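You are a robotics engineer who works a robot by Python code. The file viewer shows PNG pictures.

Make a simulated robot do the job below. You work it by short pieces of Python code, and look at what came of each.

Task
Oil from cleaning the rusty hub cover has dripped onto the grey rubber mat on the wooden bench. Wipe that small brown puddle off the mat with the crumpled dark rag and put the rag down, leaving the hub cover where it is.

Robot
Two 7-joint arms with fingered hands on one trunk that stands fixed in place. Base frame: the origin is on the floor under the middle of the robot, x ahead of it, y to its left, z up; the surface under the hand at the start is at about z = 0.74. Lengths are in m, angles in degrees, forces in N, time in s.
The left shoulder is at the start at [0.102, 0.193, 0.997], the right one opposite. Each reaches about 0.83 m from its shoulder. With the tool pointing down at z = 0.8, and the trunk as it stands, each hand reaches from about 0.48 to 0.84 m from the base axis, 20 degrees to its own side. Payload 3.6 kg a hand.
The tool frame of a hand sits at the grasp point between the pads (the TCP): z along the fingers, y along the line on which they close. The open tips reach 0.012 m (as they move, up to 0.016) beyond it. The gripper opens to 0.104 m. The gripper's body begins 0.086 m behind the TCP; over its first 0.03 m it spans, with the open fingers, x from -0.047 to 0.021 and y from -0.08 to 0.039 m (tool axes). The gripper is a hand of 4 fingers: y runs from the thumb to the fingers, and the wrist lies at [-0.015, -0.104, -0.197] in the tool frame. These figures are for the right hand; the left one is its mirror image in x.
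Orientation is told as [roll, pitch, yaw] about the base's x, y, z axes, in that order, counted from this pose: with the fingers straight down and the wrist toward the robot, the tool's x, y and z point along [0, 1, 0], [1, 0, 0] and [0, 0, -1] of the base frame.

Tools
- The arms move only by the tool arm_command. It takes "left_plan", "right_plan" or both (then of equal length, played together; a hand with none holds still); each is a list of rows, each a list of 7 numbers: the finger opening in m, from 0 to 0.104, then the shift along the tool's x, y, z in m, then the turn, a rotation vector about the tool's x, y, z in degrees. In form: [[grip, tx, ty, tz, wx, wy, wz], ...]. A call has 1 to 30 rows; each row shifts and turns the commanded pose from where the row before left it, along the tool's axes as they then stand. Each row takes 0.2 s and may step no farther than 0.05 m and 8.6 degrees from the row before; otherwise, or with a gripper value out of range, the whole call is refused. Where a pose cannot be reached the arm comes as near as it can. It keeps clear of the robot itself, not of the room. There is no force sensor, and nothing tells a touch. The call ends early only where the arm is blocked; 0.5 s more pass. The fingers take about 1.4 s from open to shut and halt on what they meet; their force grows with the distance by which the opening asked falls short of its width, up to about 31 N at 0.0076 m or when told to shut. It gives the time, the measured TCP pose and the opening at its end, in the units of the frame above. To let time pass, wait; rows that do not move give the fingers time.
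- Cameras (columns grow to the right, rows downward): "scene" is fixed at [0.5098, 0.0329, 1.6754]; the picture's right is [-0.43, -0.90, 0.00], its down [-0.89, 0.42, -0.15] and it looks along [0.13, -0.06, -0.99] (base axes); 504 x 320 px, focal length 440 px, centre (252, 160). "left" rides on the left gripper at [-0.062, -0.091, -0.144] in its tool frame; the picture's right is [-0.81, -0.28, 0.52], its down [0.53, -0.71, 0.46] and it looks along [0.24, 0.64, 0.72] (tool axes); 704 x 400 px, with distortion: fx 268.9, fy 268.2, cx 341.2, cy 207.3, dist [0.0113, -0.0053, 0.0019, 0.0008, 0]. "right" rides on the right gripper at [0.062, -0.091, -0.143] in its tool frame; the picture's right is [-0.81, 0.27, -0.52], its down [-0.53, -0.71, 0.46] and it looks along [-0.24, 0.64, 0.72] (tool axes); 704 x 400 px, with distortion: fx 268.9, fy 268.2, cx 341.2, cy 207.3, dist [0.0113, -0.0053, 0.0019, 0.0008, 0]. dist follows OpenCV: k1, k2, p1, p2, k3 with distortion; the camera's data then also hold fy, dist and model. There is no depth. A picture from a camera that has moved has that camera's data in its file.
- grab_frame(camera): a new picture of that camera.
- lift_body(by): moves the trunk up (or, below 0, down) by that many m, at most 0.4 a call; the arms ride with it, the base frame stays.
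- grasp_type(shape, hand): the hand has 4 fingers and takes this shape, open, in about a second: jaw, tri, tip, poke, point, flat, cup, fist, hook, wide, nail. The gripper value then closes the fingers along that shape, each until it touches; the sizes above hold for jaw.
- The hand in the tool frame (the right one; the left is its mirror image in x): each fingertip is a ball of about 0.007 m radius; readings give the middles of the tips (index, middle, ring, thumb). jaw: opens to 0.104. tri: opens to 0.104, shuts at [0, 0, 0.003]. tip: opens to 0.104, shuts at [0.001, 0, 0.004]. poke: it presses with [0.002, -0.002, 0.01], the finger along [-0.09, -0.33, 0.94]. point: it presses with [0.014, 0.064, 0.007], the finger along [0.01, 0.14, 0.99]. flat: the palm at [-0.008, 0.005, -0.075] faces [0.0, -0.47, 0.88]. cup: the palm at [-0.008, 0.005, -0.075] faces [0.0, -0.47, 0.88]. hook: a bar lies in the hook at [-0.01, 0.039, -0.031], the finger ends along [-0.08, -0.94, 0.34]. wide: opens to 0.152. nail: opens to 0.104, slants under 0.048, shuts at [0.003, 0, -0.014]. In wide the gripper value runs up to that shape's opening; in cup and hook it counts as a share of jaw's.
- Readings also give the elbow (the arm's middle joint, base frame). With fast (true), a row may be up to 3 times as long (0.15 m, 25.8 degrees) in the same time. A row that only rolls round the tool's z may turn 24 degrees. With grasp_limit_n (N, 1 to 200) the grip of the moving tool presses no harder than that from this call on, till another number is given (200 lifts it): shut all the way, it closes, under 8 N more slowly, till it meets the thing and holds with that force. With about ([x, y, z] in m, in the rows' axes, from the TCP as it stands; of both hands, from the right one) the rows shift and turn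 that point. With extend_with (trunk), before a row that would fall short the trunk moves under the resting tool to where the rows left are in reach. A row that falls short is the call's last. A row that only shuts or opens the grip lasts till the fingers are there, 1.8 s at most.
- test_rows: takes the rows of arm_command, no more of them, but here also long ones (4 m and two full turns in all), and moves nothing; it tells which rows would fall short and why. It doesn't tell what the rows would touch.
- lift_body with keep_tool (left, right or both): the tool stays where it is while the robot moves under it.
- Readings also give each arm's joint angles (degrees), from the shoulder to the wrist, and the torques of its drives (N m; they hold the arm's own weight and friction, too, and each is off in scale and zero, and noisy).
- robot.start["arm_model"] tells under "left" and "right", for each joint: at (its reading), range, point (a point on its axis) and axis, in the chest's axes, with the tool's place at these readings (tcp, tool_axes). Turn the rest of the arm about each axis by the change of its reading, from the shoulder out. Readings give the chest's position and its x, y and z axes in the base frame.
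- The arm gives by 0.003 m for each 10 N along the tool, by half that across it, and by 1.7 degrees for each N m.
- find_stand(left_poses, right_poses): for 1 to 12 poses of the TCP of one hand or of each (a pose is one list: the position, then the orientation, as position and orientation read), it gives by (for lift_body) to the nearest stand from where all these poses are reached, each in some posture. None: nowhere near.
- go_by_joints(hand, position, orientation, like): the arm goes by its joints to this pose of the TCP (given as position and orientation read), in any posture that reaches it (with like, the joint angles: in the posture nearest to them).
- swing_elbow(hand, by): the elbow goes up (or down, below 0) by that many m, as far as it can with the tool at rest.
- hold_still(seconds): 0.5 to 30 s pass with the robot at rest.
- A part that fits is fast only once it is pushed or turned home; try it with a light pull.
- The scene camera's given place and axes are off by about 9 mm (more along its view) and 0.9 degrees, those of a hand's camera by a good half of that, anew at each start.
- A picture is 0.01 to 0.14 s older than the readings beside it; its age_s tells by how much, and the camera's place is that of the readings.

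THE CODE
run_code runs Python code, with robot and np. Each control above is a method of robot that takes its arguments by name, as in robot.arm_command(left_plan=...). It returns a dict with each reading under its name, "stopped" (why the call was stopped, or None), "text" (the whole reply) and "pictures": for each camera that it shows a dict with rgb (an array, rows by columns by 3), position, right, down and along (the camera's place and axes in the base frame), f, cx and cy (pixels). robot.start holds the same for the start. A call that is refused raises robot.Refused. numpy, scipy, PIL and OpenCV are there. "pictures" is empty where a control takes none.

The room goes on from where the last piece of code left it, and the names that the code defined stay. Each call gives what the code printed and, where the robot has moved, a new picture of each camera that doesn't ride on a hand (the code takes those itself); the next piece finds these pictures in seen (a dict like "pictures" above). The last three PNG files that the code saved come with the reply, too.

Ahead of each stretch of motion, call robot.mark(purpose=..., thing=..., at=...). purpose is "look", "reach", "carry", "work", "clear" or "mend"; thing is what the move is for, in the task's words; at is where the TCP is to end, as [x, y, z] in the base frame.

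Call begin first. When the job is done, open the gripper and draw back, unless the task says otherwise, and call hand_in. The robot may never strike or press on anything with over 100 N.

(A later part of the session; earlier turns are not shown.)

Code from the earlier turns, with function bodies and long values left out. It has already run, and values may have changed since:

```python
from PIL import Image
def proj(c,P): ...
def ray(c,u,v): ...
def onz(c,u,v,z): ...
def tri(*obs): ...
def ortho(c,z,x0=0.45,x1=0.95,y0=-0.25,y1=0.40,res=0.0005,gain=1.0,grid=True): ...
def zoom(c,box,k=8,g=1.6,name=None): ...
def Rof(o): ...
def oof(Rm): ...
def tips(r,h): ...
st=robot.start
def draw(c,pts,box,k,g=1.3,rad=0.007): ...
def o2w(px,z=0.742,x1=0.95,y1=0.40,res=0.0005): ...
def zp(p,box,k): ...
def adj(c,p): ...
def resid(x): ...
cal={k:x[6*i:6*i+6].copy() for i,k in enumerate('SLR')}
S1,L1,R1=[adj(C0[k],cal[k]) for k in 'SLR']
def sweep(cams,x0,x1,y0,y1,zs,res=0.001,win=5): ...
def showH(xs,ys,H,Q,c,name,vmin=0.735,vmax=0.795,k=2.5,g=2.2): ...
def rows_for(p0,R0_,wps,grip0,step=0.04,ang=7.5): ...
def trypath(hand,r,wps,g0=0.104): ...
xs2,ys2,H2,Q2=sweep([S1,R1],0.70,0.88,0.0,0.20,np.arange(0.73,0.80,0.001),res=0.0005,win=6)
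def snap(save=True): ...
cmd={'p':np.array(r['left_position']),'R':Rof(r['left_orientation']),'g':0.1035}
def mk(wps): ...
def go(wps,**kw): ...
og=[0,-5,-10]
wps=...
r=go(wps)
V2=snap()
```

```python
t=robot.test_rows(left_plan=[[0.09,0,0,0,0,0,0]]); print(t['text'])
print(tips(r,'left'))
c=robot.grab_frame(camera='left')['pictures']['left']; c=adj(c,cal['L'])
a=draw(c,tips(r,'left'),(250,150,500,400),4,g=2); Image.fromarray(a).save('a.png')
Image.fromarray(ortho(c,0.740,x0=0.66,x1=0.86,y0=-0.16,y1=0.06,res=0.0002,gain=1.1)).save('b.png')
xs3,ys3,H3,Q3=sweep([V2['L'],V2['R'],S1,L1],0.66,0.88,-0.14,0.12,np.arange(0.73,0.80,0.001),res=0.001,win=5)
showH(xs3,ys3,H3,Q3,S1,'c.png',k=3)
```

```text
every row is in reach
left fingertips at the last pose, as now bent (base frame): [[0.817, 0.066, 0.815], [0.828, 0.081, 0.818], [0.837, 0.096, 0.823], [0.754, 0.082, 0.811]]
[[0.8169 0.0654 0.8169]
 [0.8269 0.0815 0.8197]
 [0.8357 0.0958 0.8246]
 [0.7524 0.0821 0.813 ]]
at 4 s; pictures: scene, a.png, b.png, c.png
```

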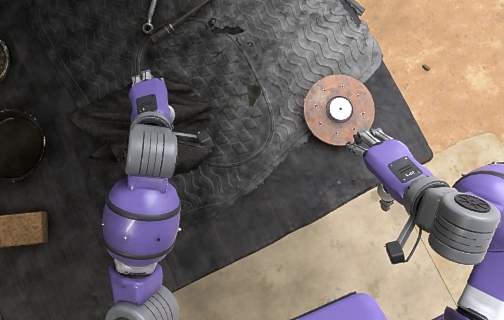

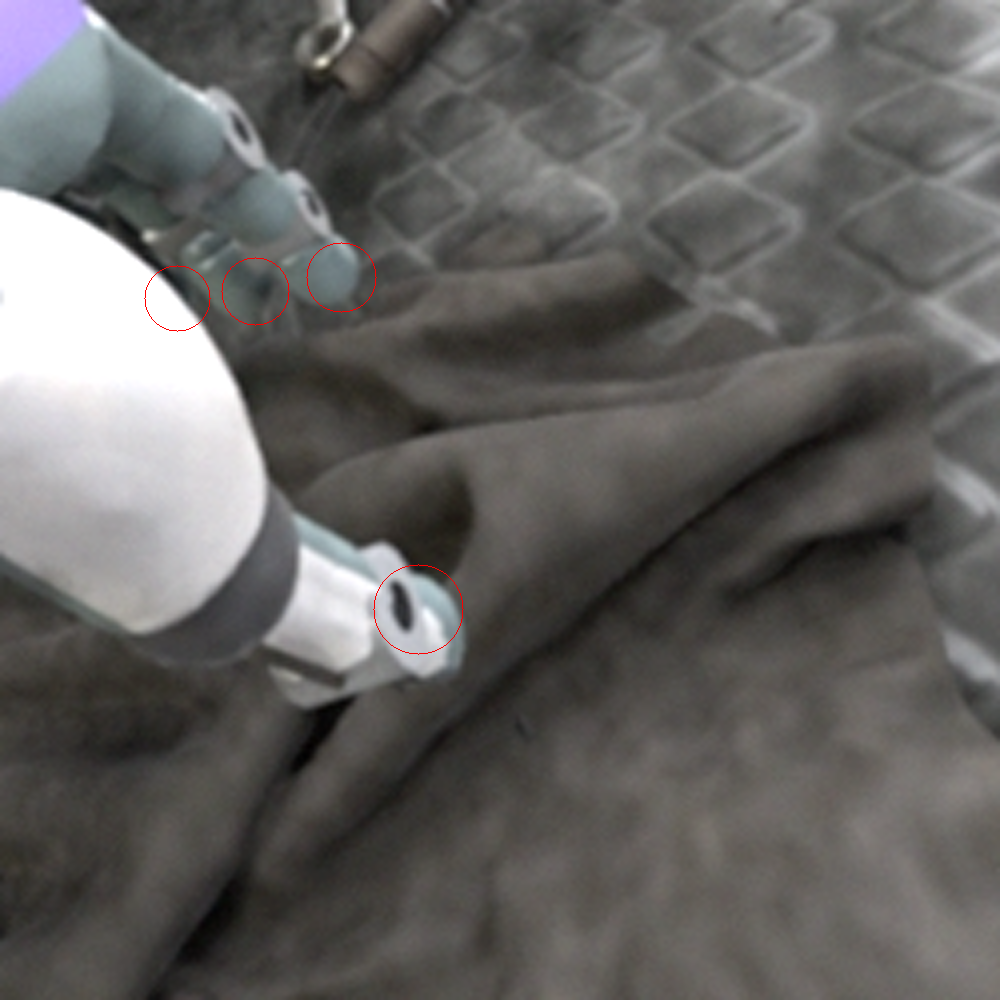

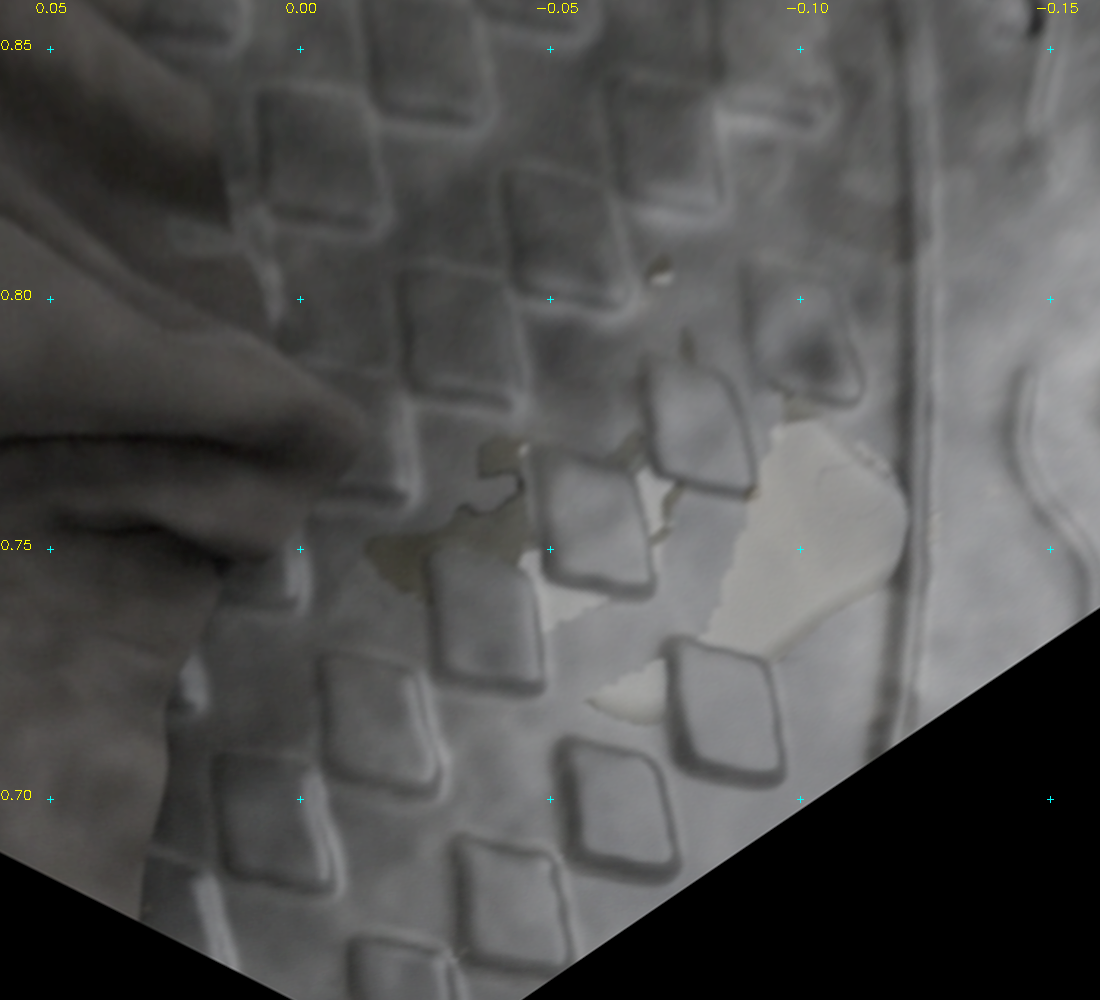

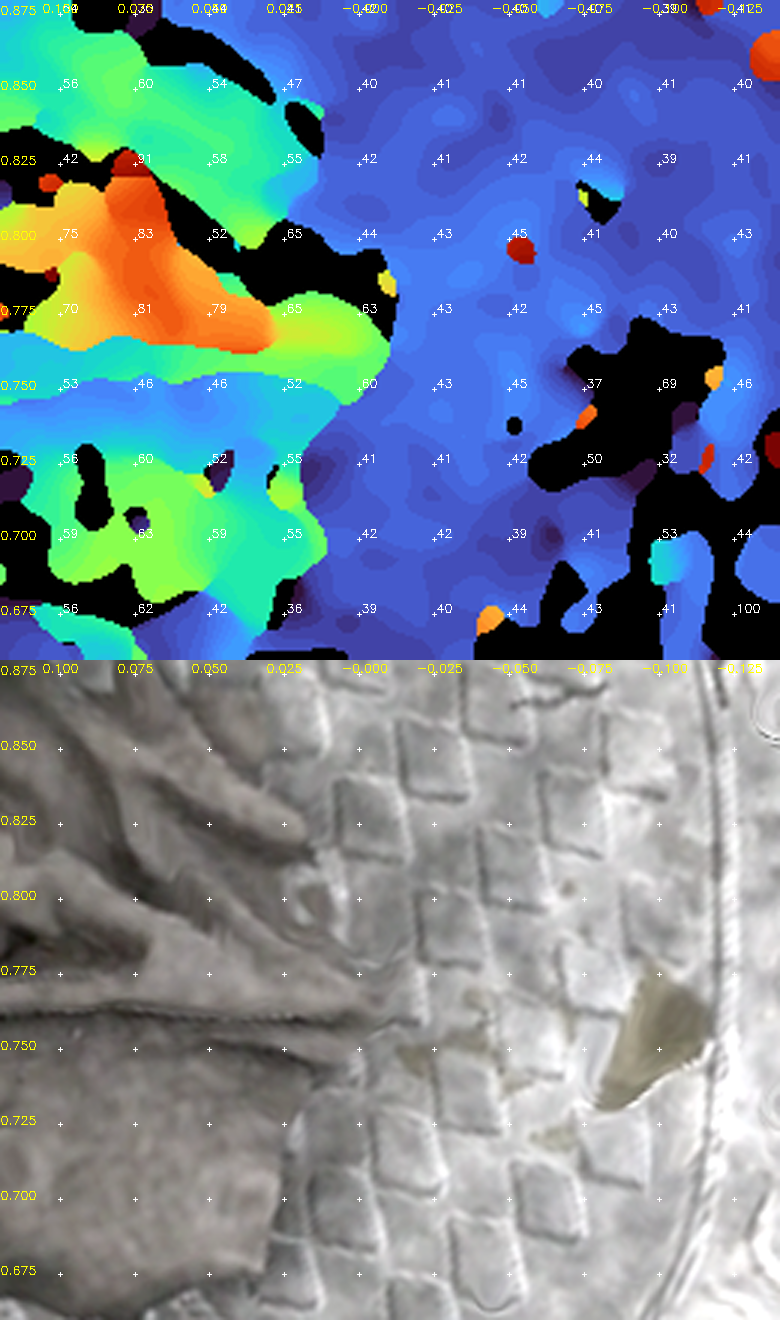

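```python
robot.mark(purpose='reach',thing='crumpled dark rag',at=[0.79,0.072,0.764])
r=go([([0.786,0.074,0.805],og,0.1,1),([0.79,0.072,0.785],og,0.1,1),([0.79,0.072,0.771],og,0.1,1),([0.79,0.072,0.764],og,0.1,1)])
print(tips(r,'left'))
V3=snap()
```

```text
stopped: None
clock 5.5
left_position [0.7901, 0.0734, 0.7629]
left_orientation [0.1, -4.9, -9.7]
left_grip_width 0.0971
left_fingertips [[-0.0061, 0.0574, 0.0033], [0.0116, 0.0571, 0.0048], [0.0271, 0.0574, 0.0008], [0.0, -0.0579, 0.0021]]
left_joint angles [129.1, 16.4, -58.6, 60.8, 49.7, -75.2, 27.5]
left_joint torques [20.39, 0.68, 5.3, 2.9, -0.31, 0.8, 0.17]
left_elbow [0.4447, 0.2574, 0.8471]
right_position [0.4945, -0.194, 0.9085]
chest position [0.1238, -0.0008, 0.8789]
[[0.8457 0.0577 0.7645]
 [0.8485 0.0752 0.763 ]
 [0.8511 0.0905 0.7671]
 [0.7334 0.0831 0.7559]]
at 6 s; pictures: scene, left.png, right.png
```

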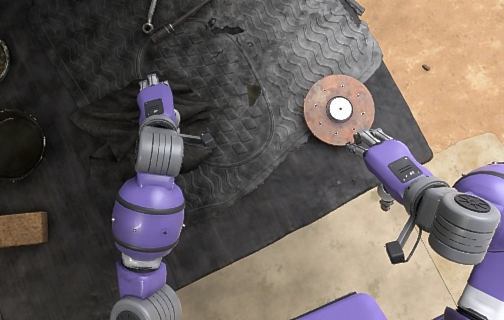

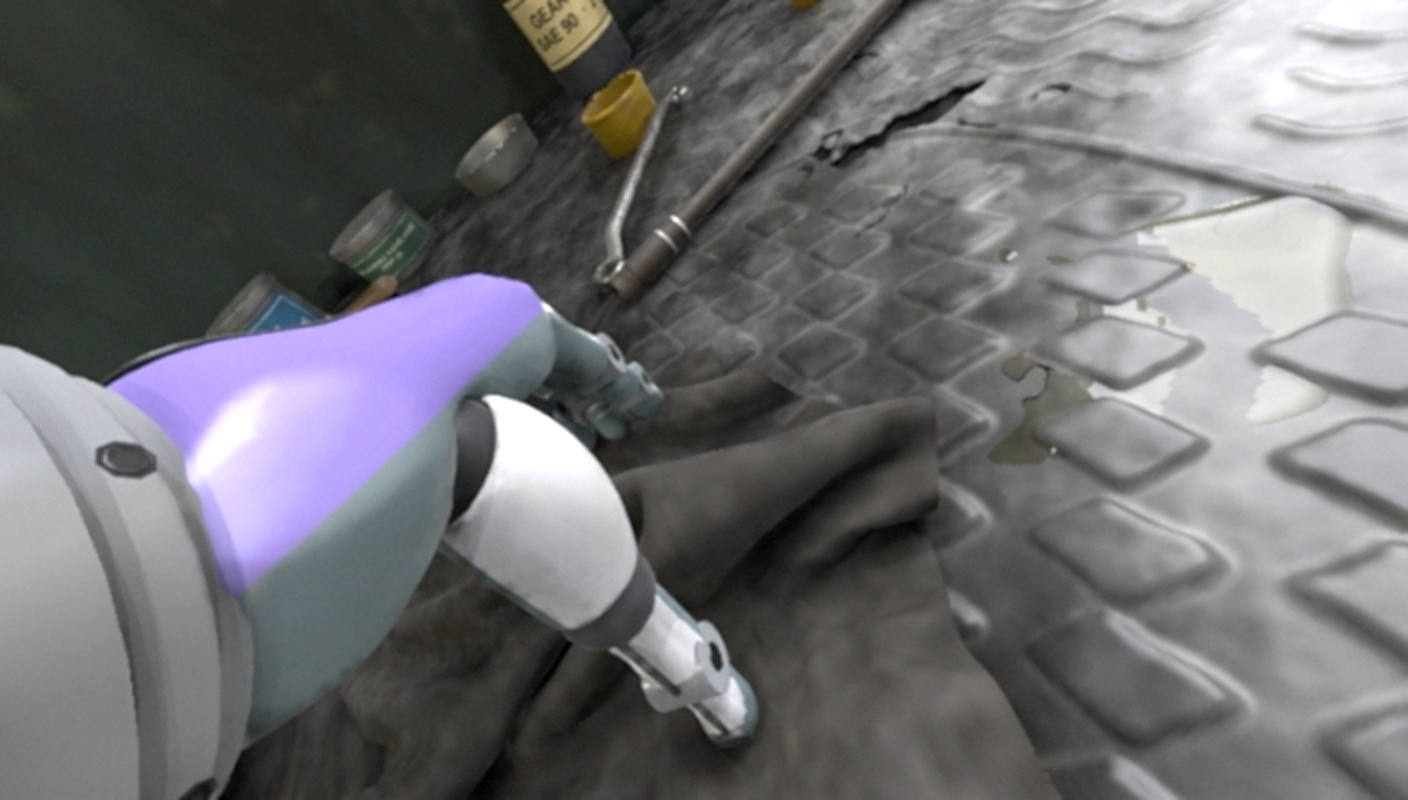

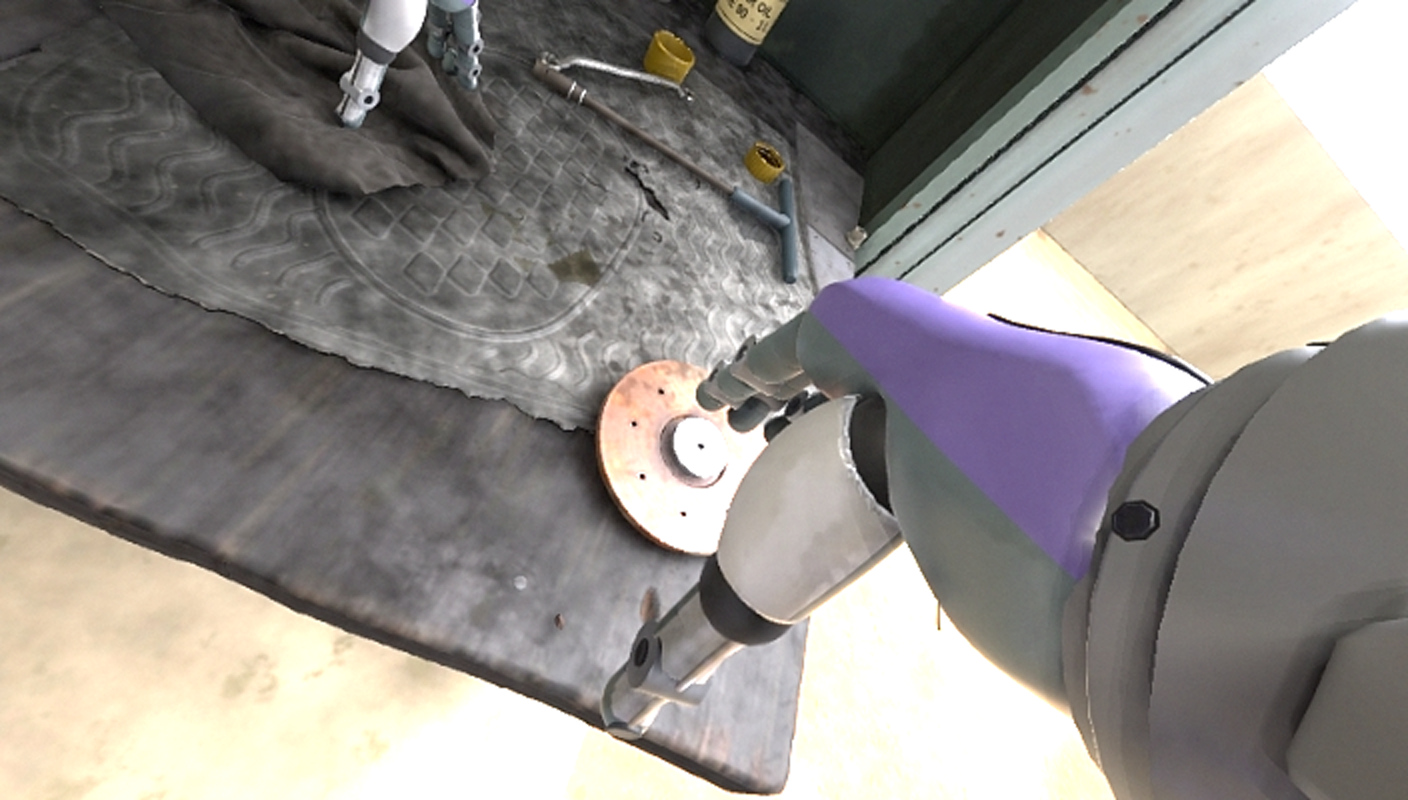

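```python
def side(Va,Vb,box=(50,0,270,110),k=6,name='a.png',g=2.6):
    Image.fromarray(np.vstack([zoom(Va['R'],box,k,g),zoom(Vb['R'],box,k,g)])).save(name)
side(V2,V3)
zoom(V3['L'],(480,60,704,260),k=6,g=1.1,name='b.png');
print(onz(V3['L'],1330/2,188/2,0.741),onz(V3['L'],990/2,460/2,0.741),onz(V3['L'],1008/2,255/2,0.741),onz(V3['L'],1290/2,418/2,0.741))
```

```text
[ 0.7557 -0.126   0.741 ] [ 0.7519 -0.0127  0.741 ] [ 0.8068 -0.0721  0.741 ] [ 0.7176 -0.0631  0.741 ]
at 6 s; pictures: a.png, b.png
```

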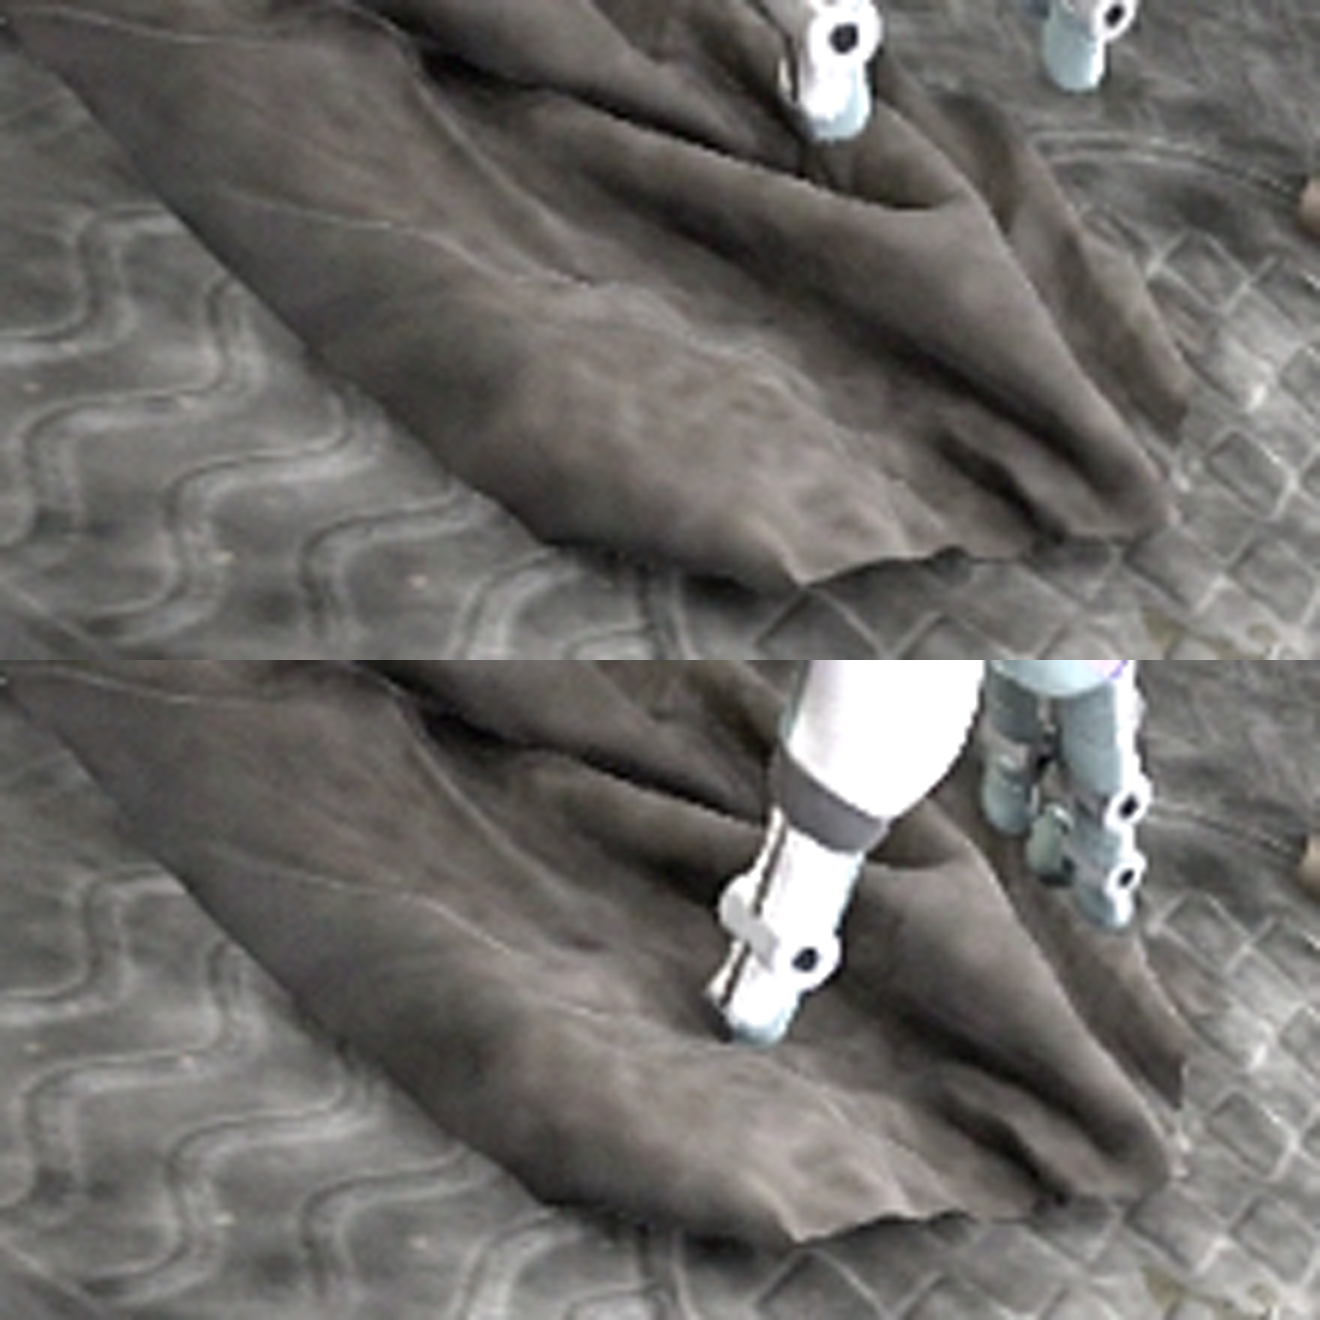

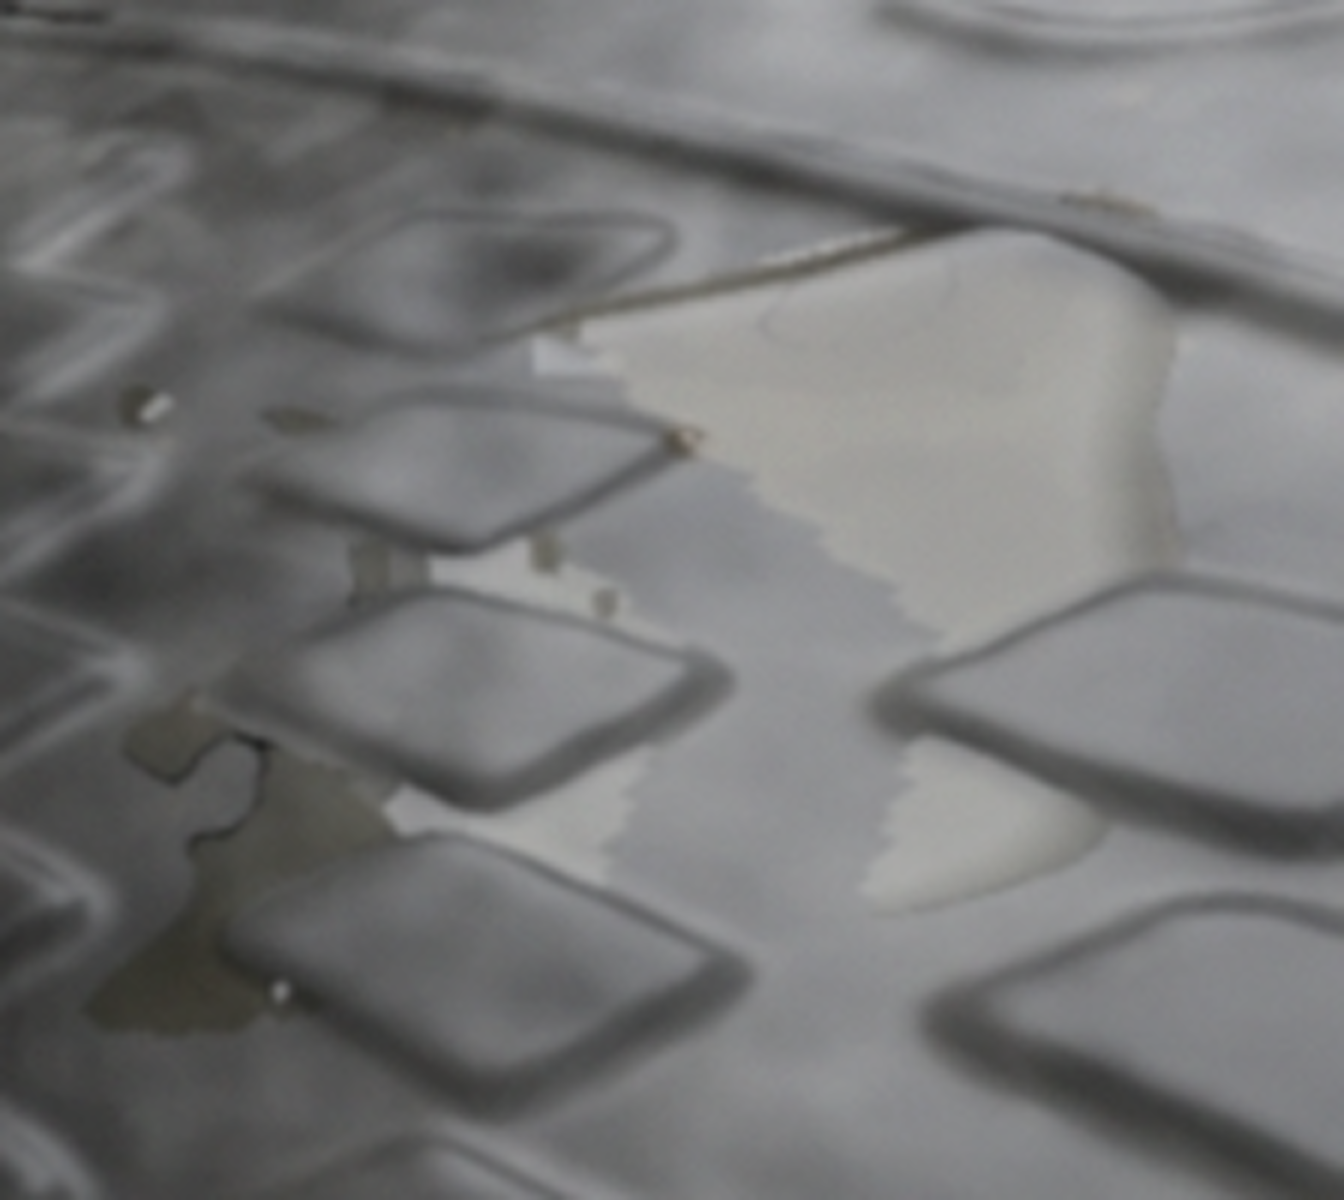

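```python
og2=[0,-3,-10]
robot.mark(purpose='reach',thing='crumpled dark rag',at=[0.789,0.072,0.757])
r=go([([0.789,0.072,0.757],og2,0.1,1),([0.789,0.072,0.757],og2,0.0,1),([0.789,0.072,0.757],og2,0.0,1)])
print(tips(r,'left'))
V4=snap(); side(V3,V4)
```

```text
stopped: None
clock 6.6
left_position [0.7871, 0.0741, 0.7572]
left_orientation [0.1, -2.7, -10.2]
left_grip_width 0.0846
left_fingertips [[-0.0061, 0.0458, 0.004], [0.0109, 0.0463, 0.0039], [0.0274, 0.046, 0.0004], [0.0004, -0.054, 0.0029]]
left_joint angles [129.5, 15.3, -58.5, 58.3, 51.0, -76.2, 25.6]
left_joint torques [18.14, 0.36, 4.17, 2.32, -0.33, 0.82, 0.19]
left_elbow [0.4445, 0.2506, 0.8486]
right_position [0.4943, -0.194, 0.9085]
chest position [0.1236, -0.0009, 0.8789]
[[0.8312 0.06   0.7554]
 [0.8347 0.0766 0.7555]
 [0.8372 0.0929 0.759 ]
 [0.7342 0.084  0.7518]]
at 9 s; pictures: scene, left.png, right.png, a.png
```

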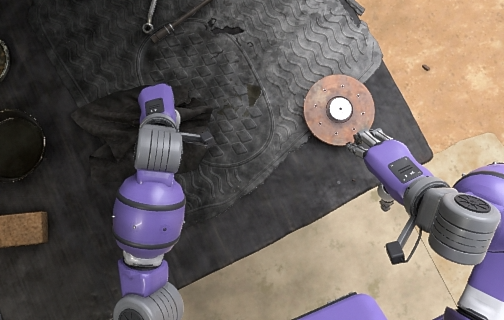

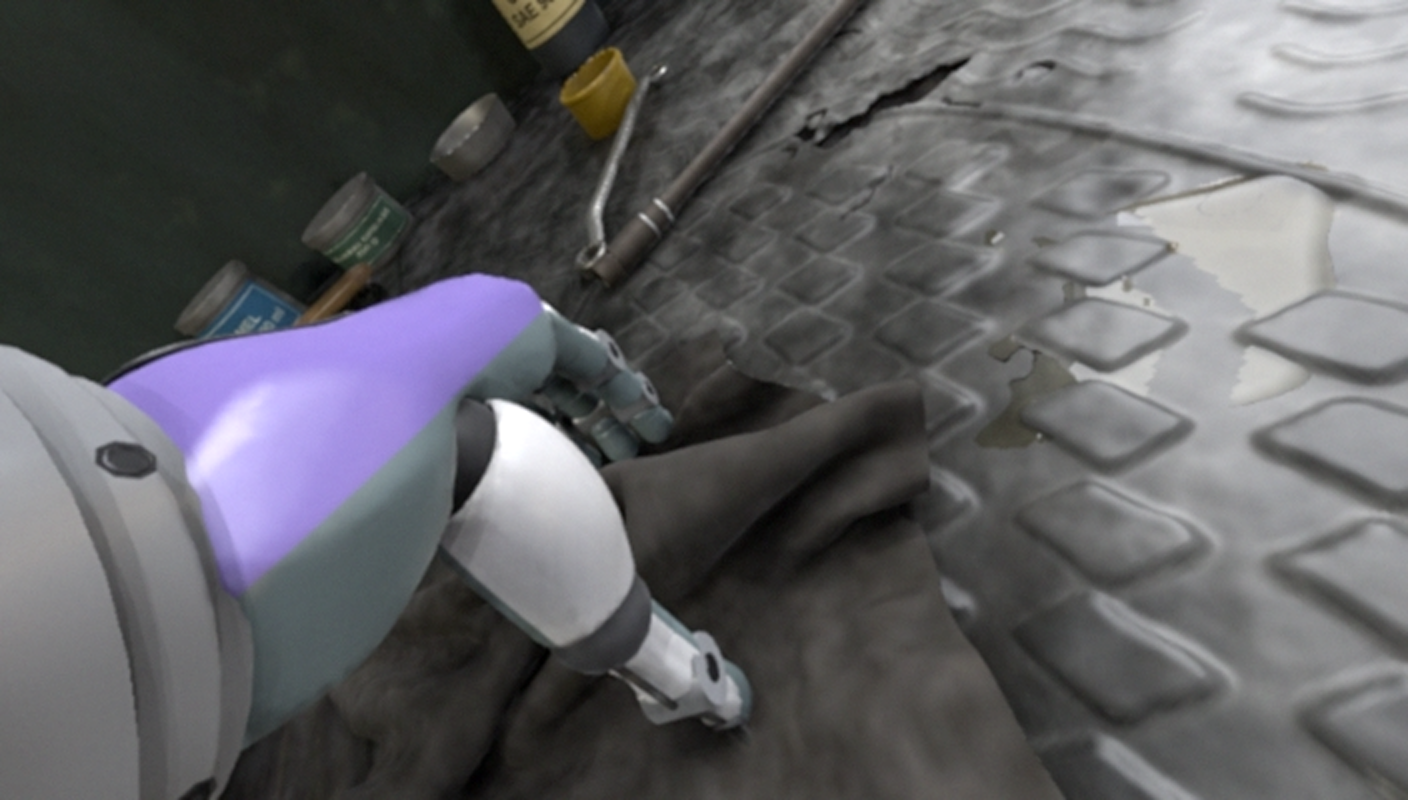

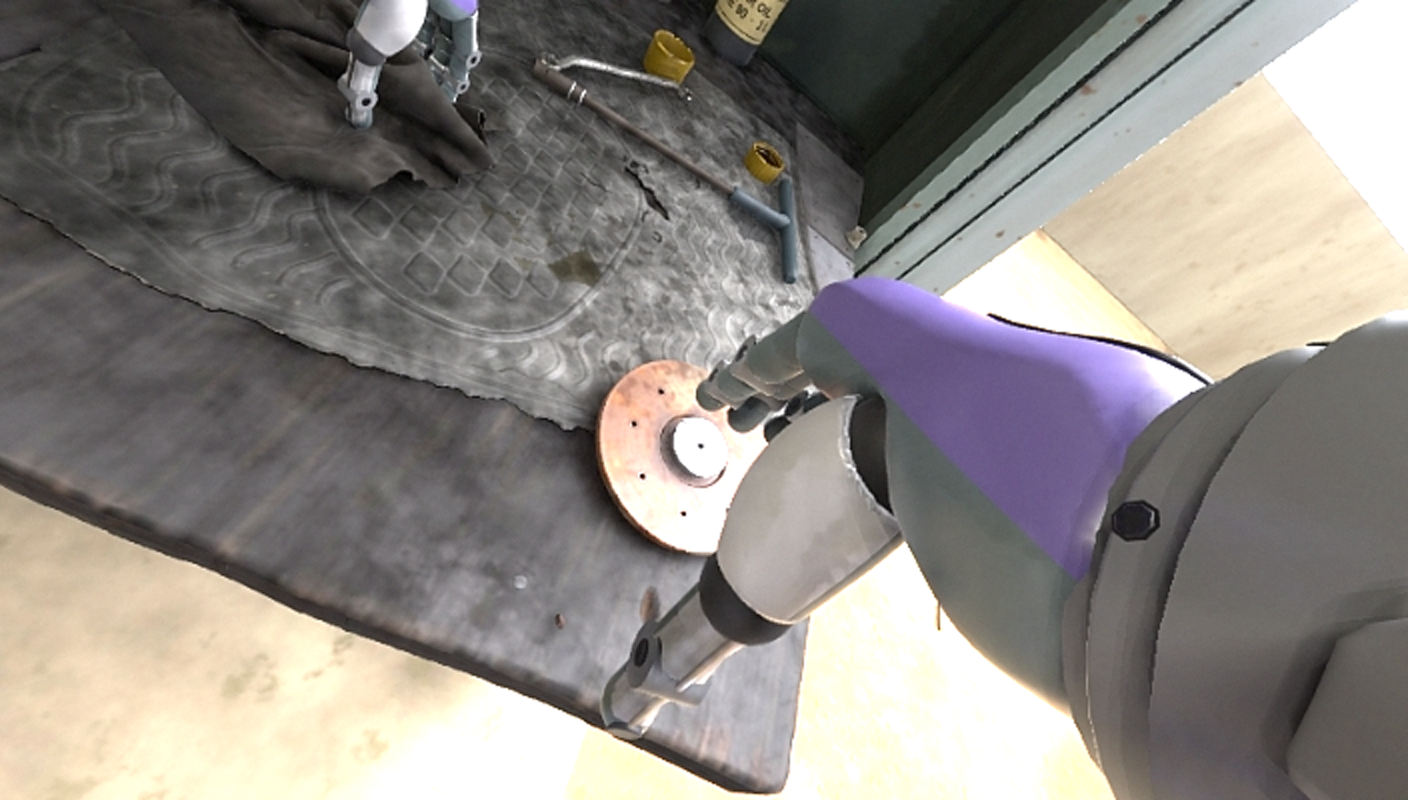

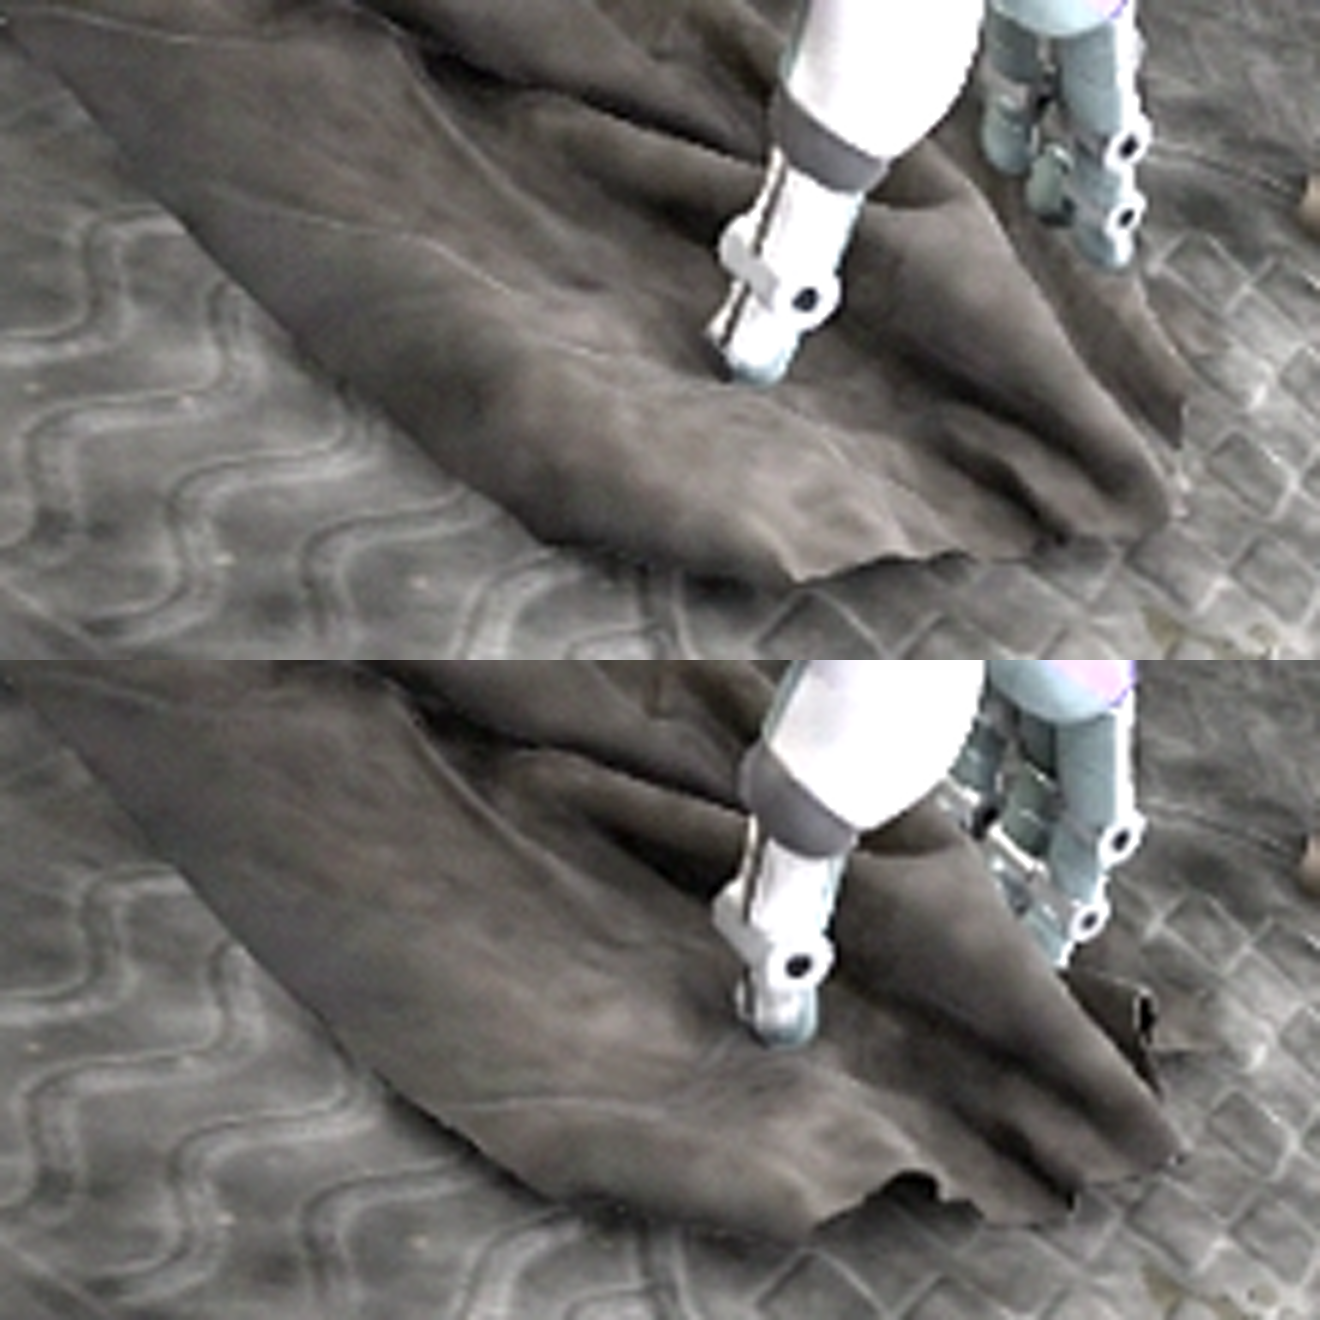

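```python
print(robot.test_rows(left_plan=[[0.0,0,0,0,0,0,0]])['text'])
V5=snap(); side(V4,V5)
```

```text
every row is in reach
left fingertips at the last pose, as now bent (base frame): [[0.785, 0.068, 0.753], [0.786, 0.085, 0.752], [0.793, 0.1, 0.755], [0.773, 0.076, 0.753]]
at 10 s; pictures: scene, left.png, right.png, a.png
```

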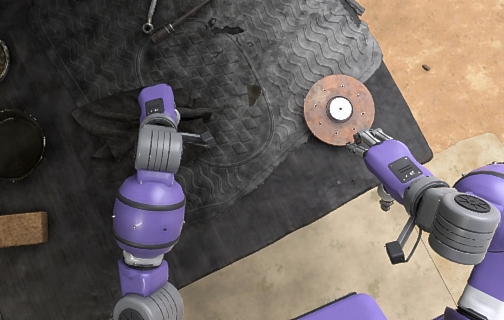

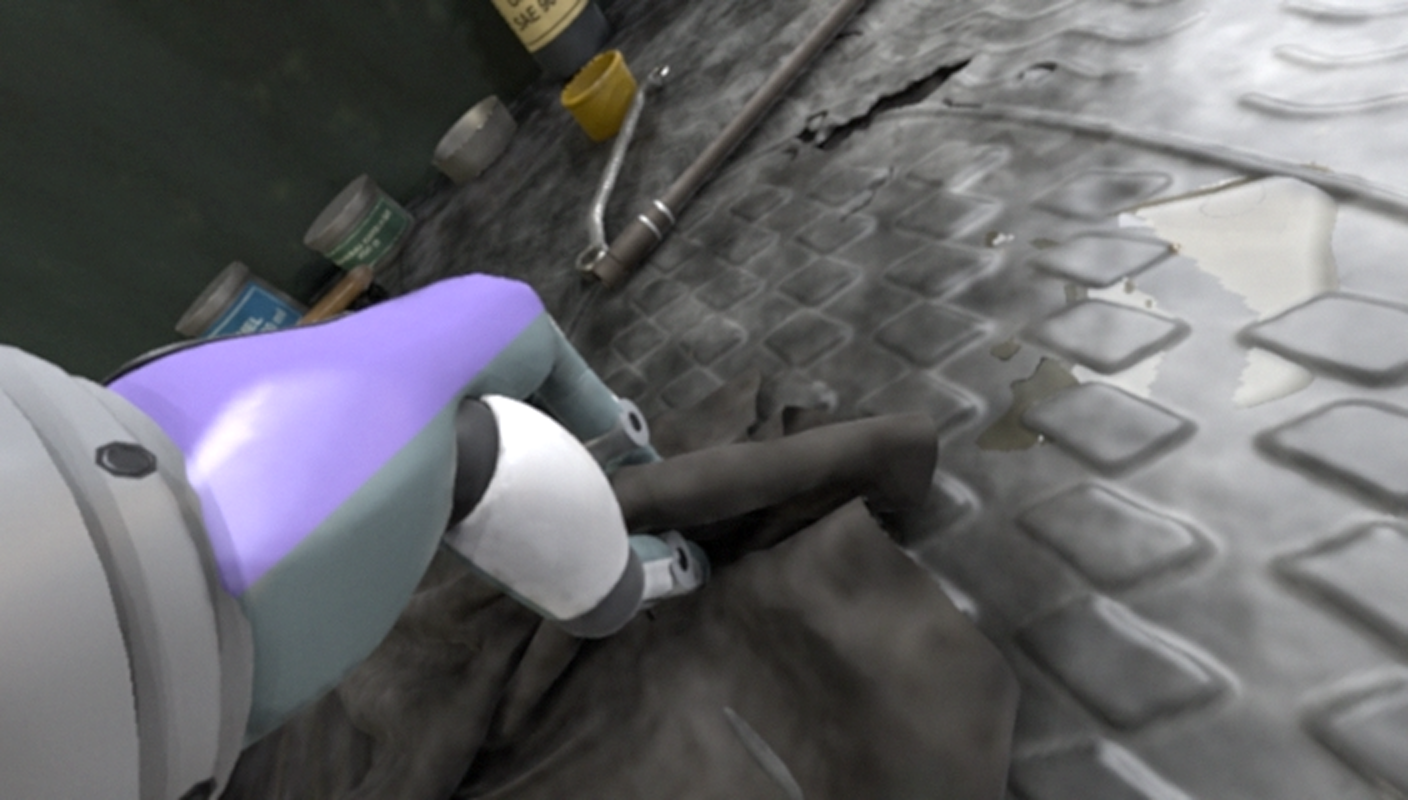

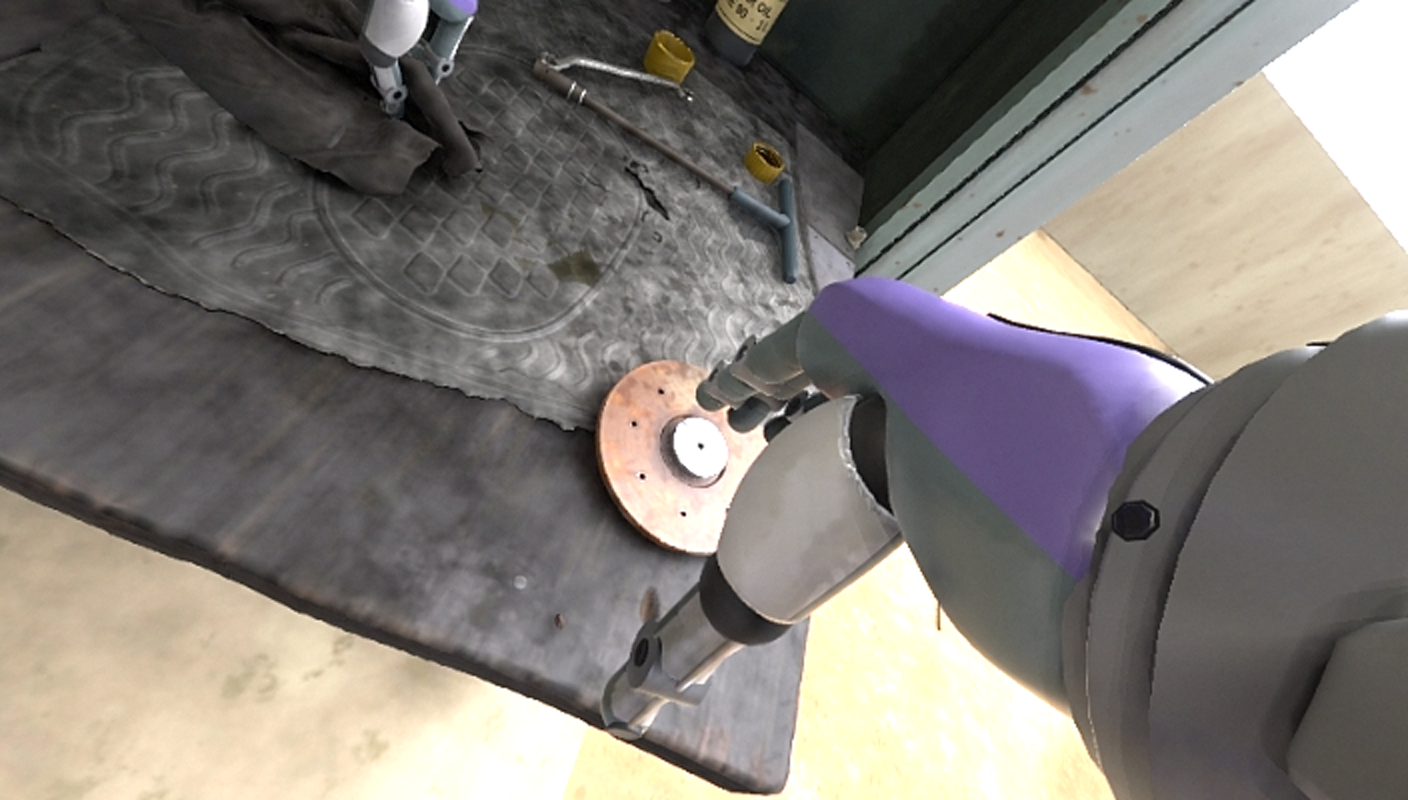

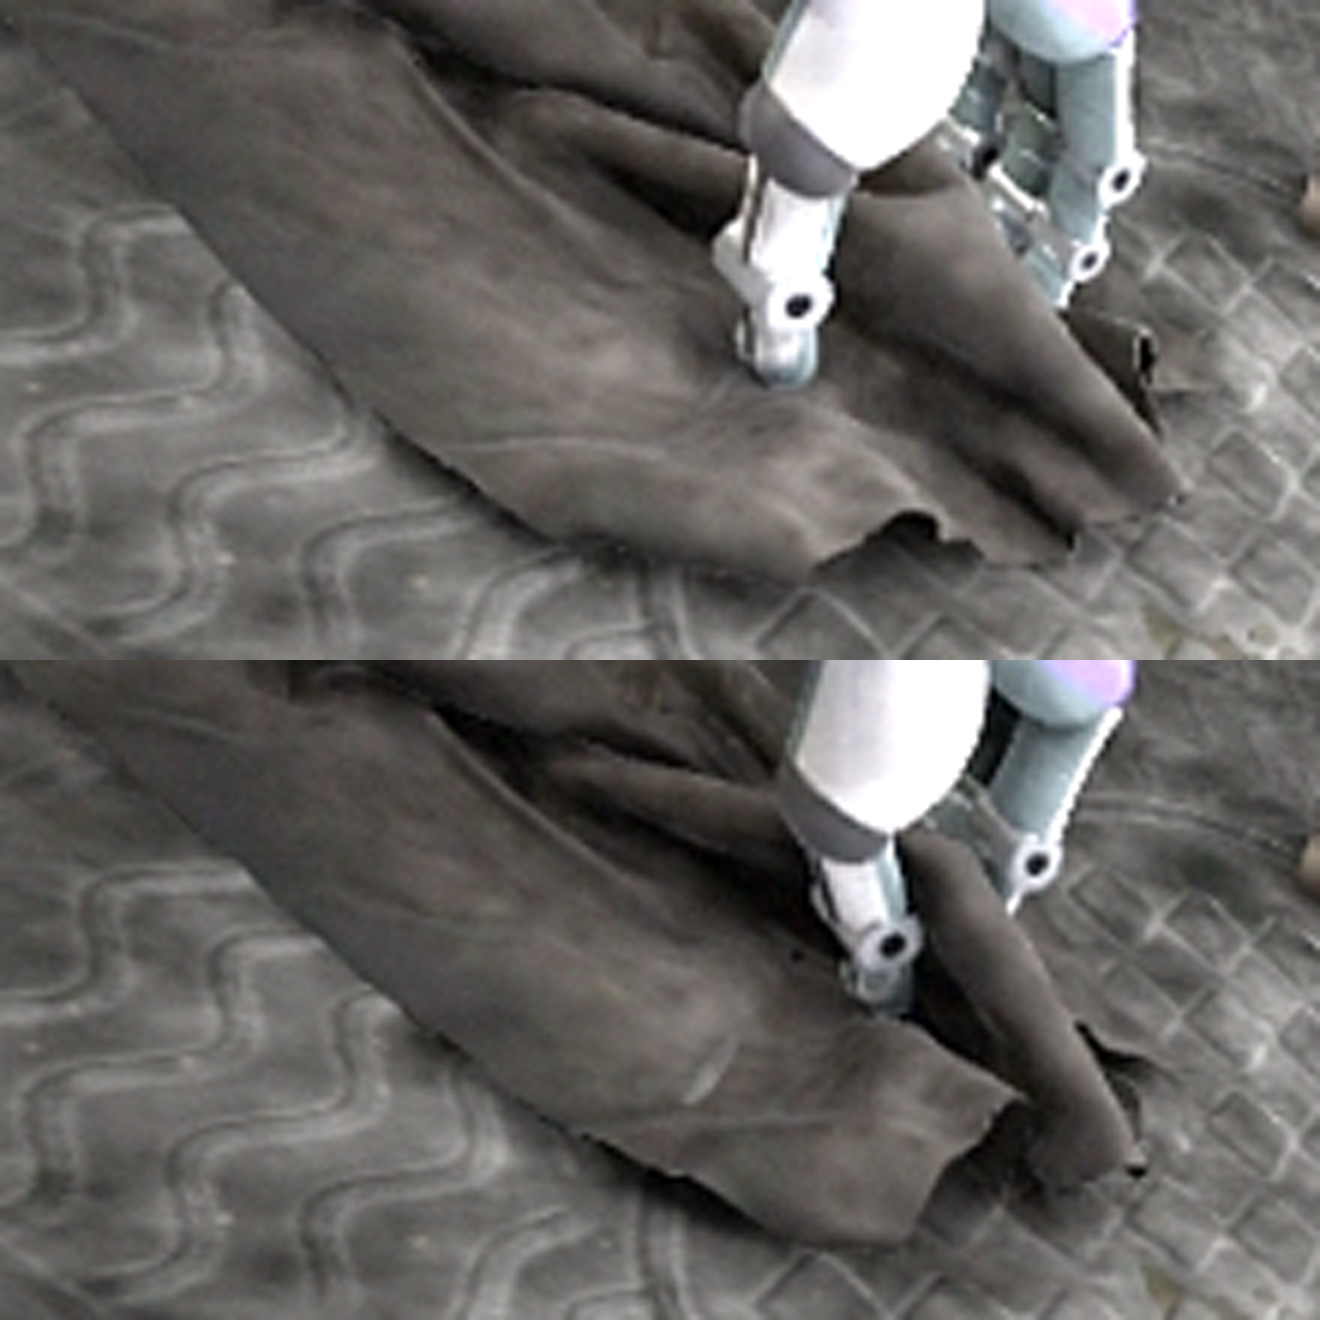

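```python
robot.mark(purpose='work',thing='wipe the oil puddle off the mat with the rag',at=[0.77,-0.035,0.756])
ow=[0,-7,-20]
r=go([([0.788,0.062,0.756],[0,-3.4,-11],0.0,1),([0.77,-0.035,0.756],[0,-6,-17],0.0,5)])
print(tips(r,'left'))
V6=snap()
```

```text
stopped: None
clock 12.1
left_position [0.7683, -0.0328, 0.7583]
left_orientation [0.1, -5.7, -17.0]
left_grip_width 0.0001
left_fingertips [[-0.0058, -0.002, 0.0022], [0.0103, -0.0045, 0.0027], [0.0277, 0.0005, -0.0004], [0.0004, -0.0158, 0.0019]]
left_joint angles [129.5, 6.0, -60.7, 58.6, 48.4, -73.7, 29.4]
left_joint torques [17.34, -2.08, 4.47, 2.74, 0.65, 0.51, 0.26]
left_elbow [0.4528, 0.1981, 0.8491]
right_position [0.4943, -0.1939, 0.9086]
chest position [0.1245, -0.0001, 0.8795]
[[ 0.7649 -0.0378  0.7559]
 [ 0.7673 -0.0217  0.7552]
 [ 0.7768 -0.0064  0.7588]
 [ 0.7536 -0.0279  0.7548]]
at 14 s; pictures: scene, left.png, right.png
```

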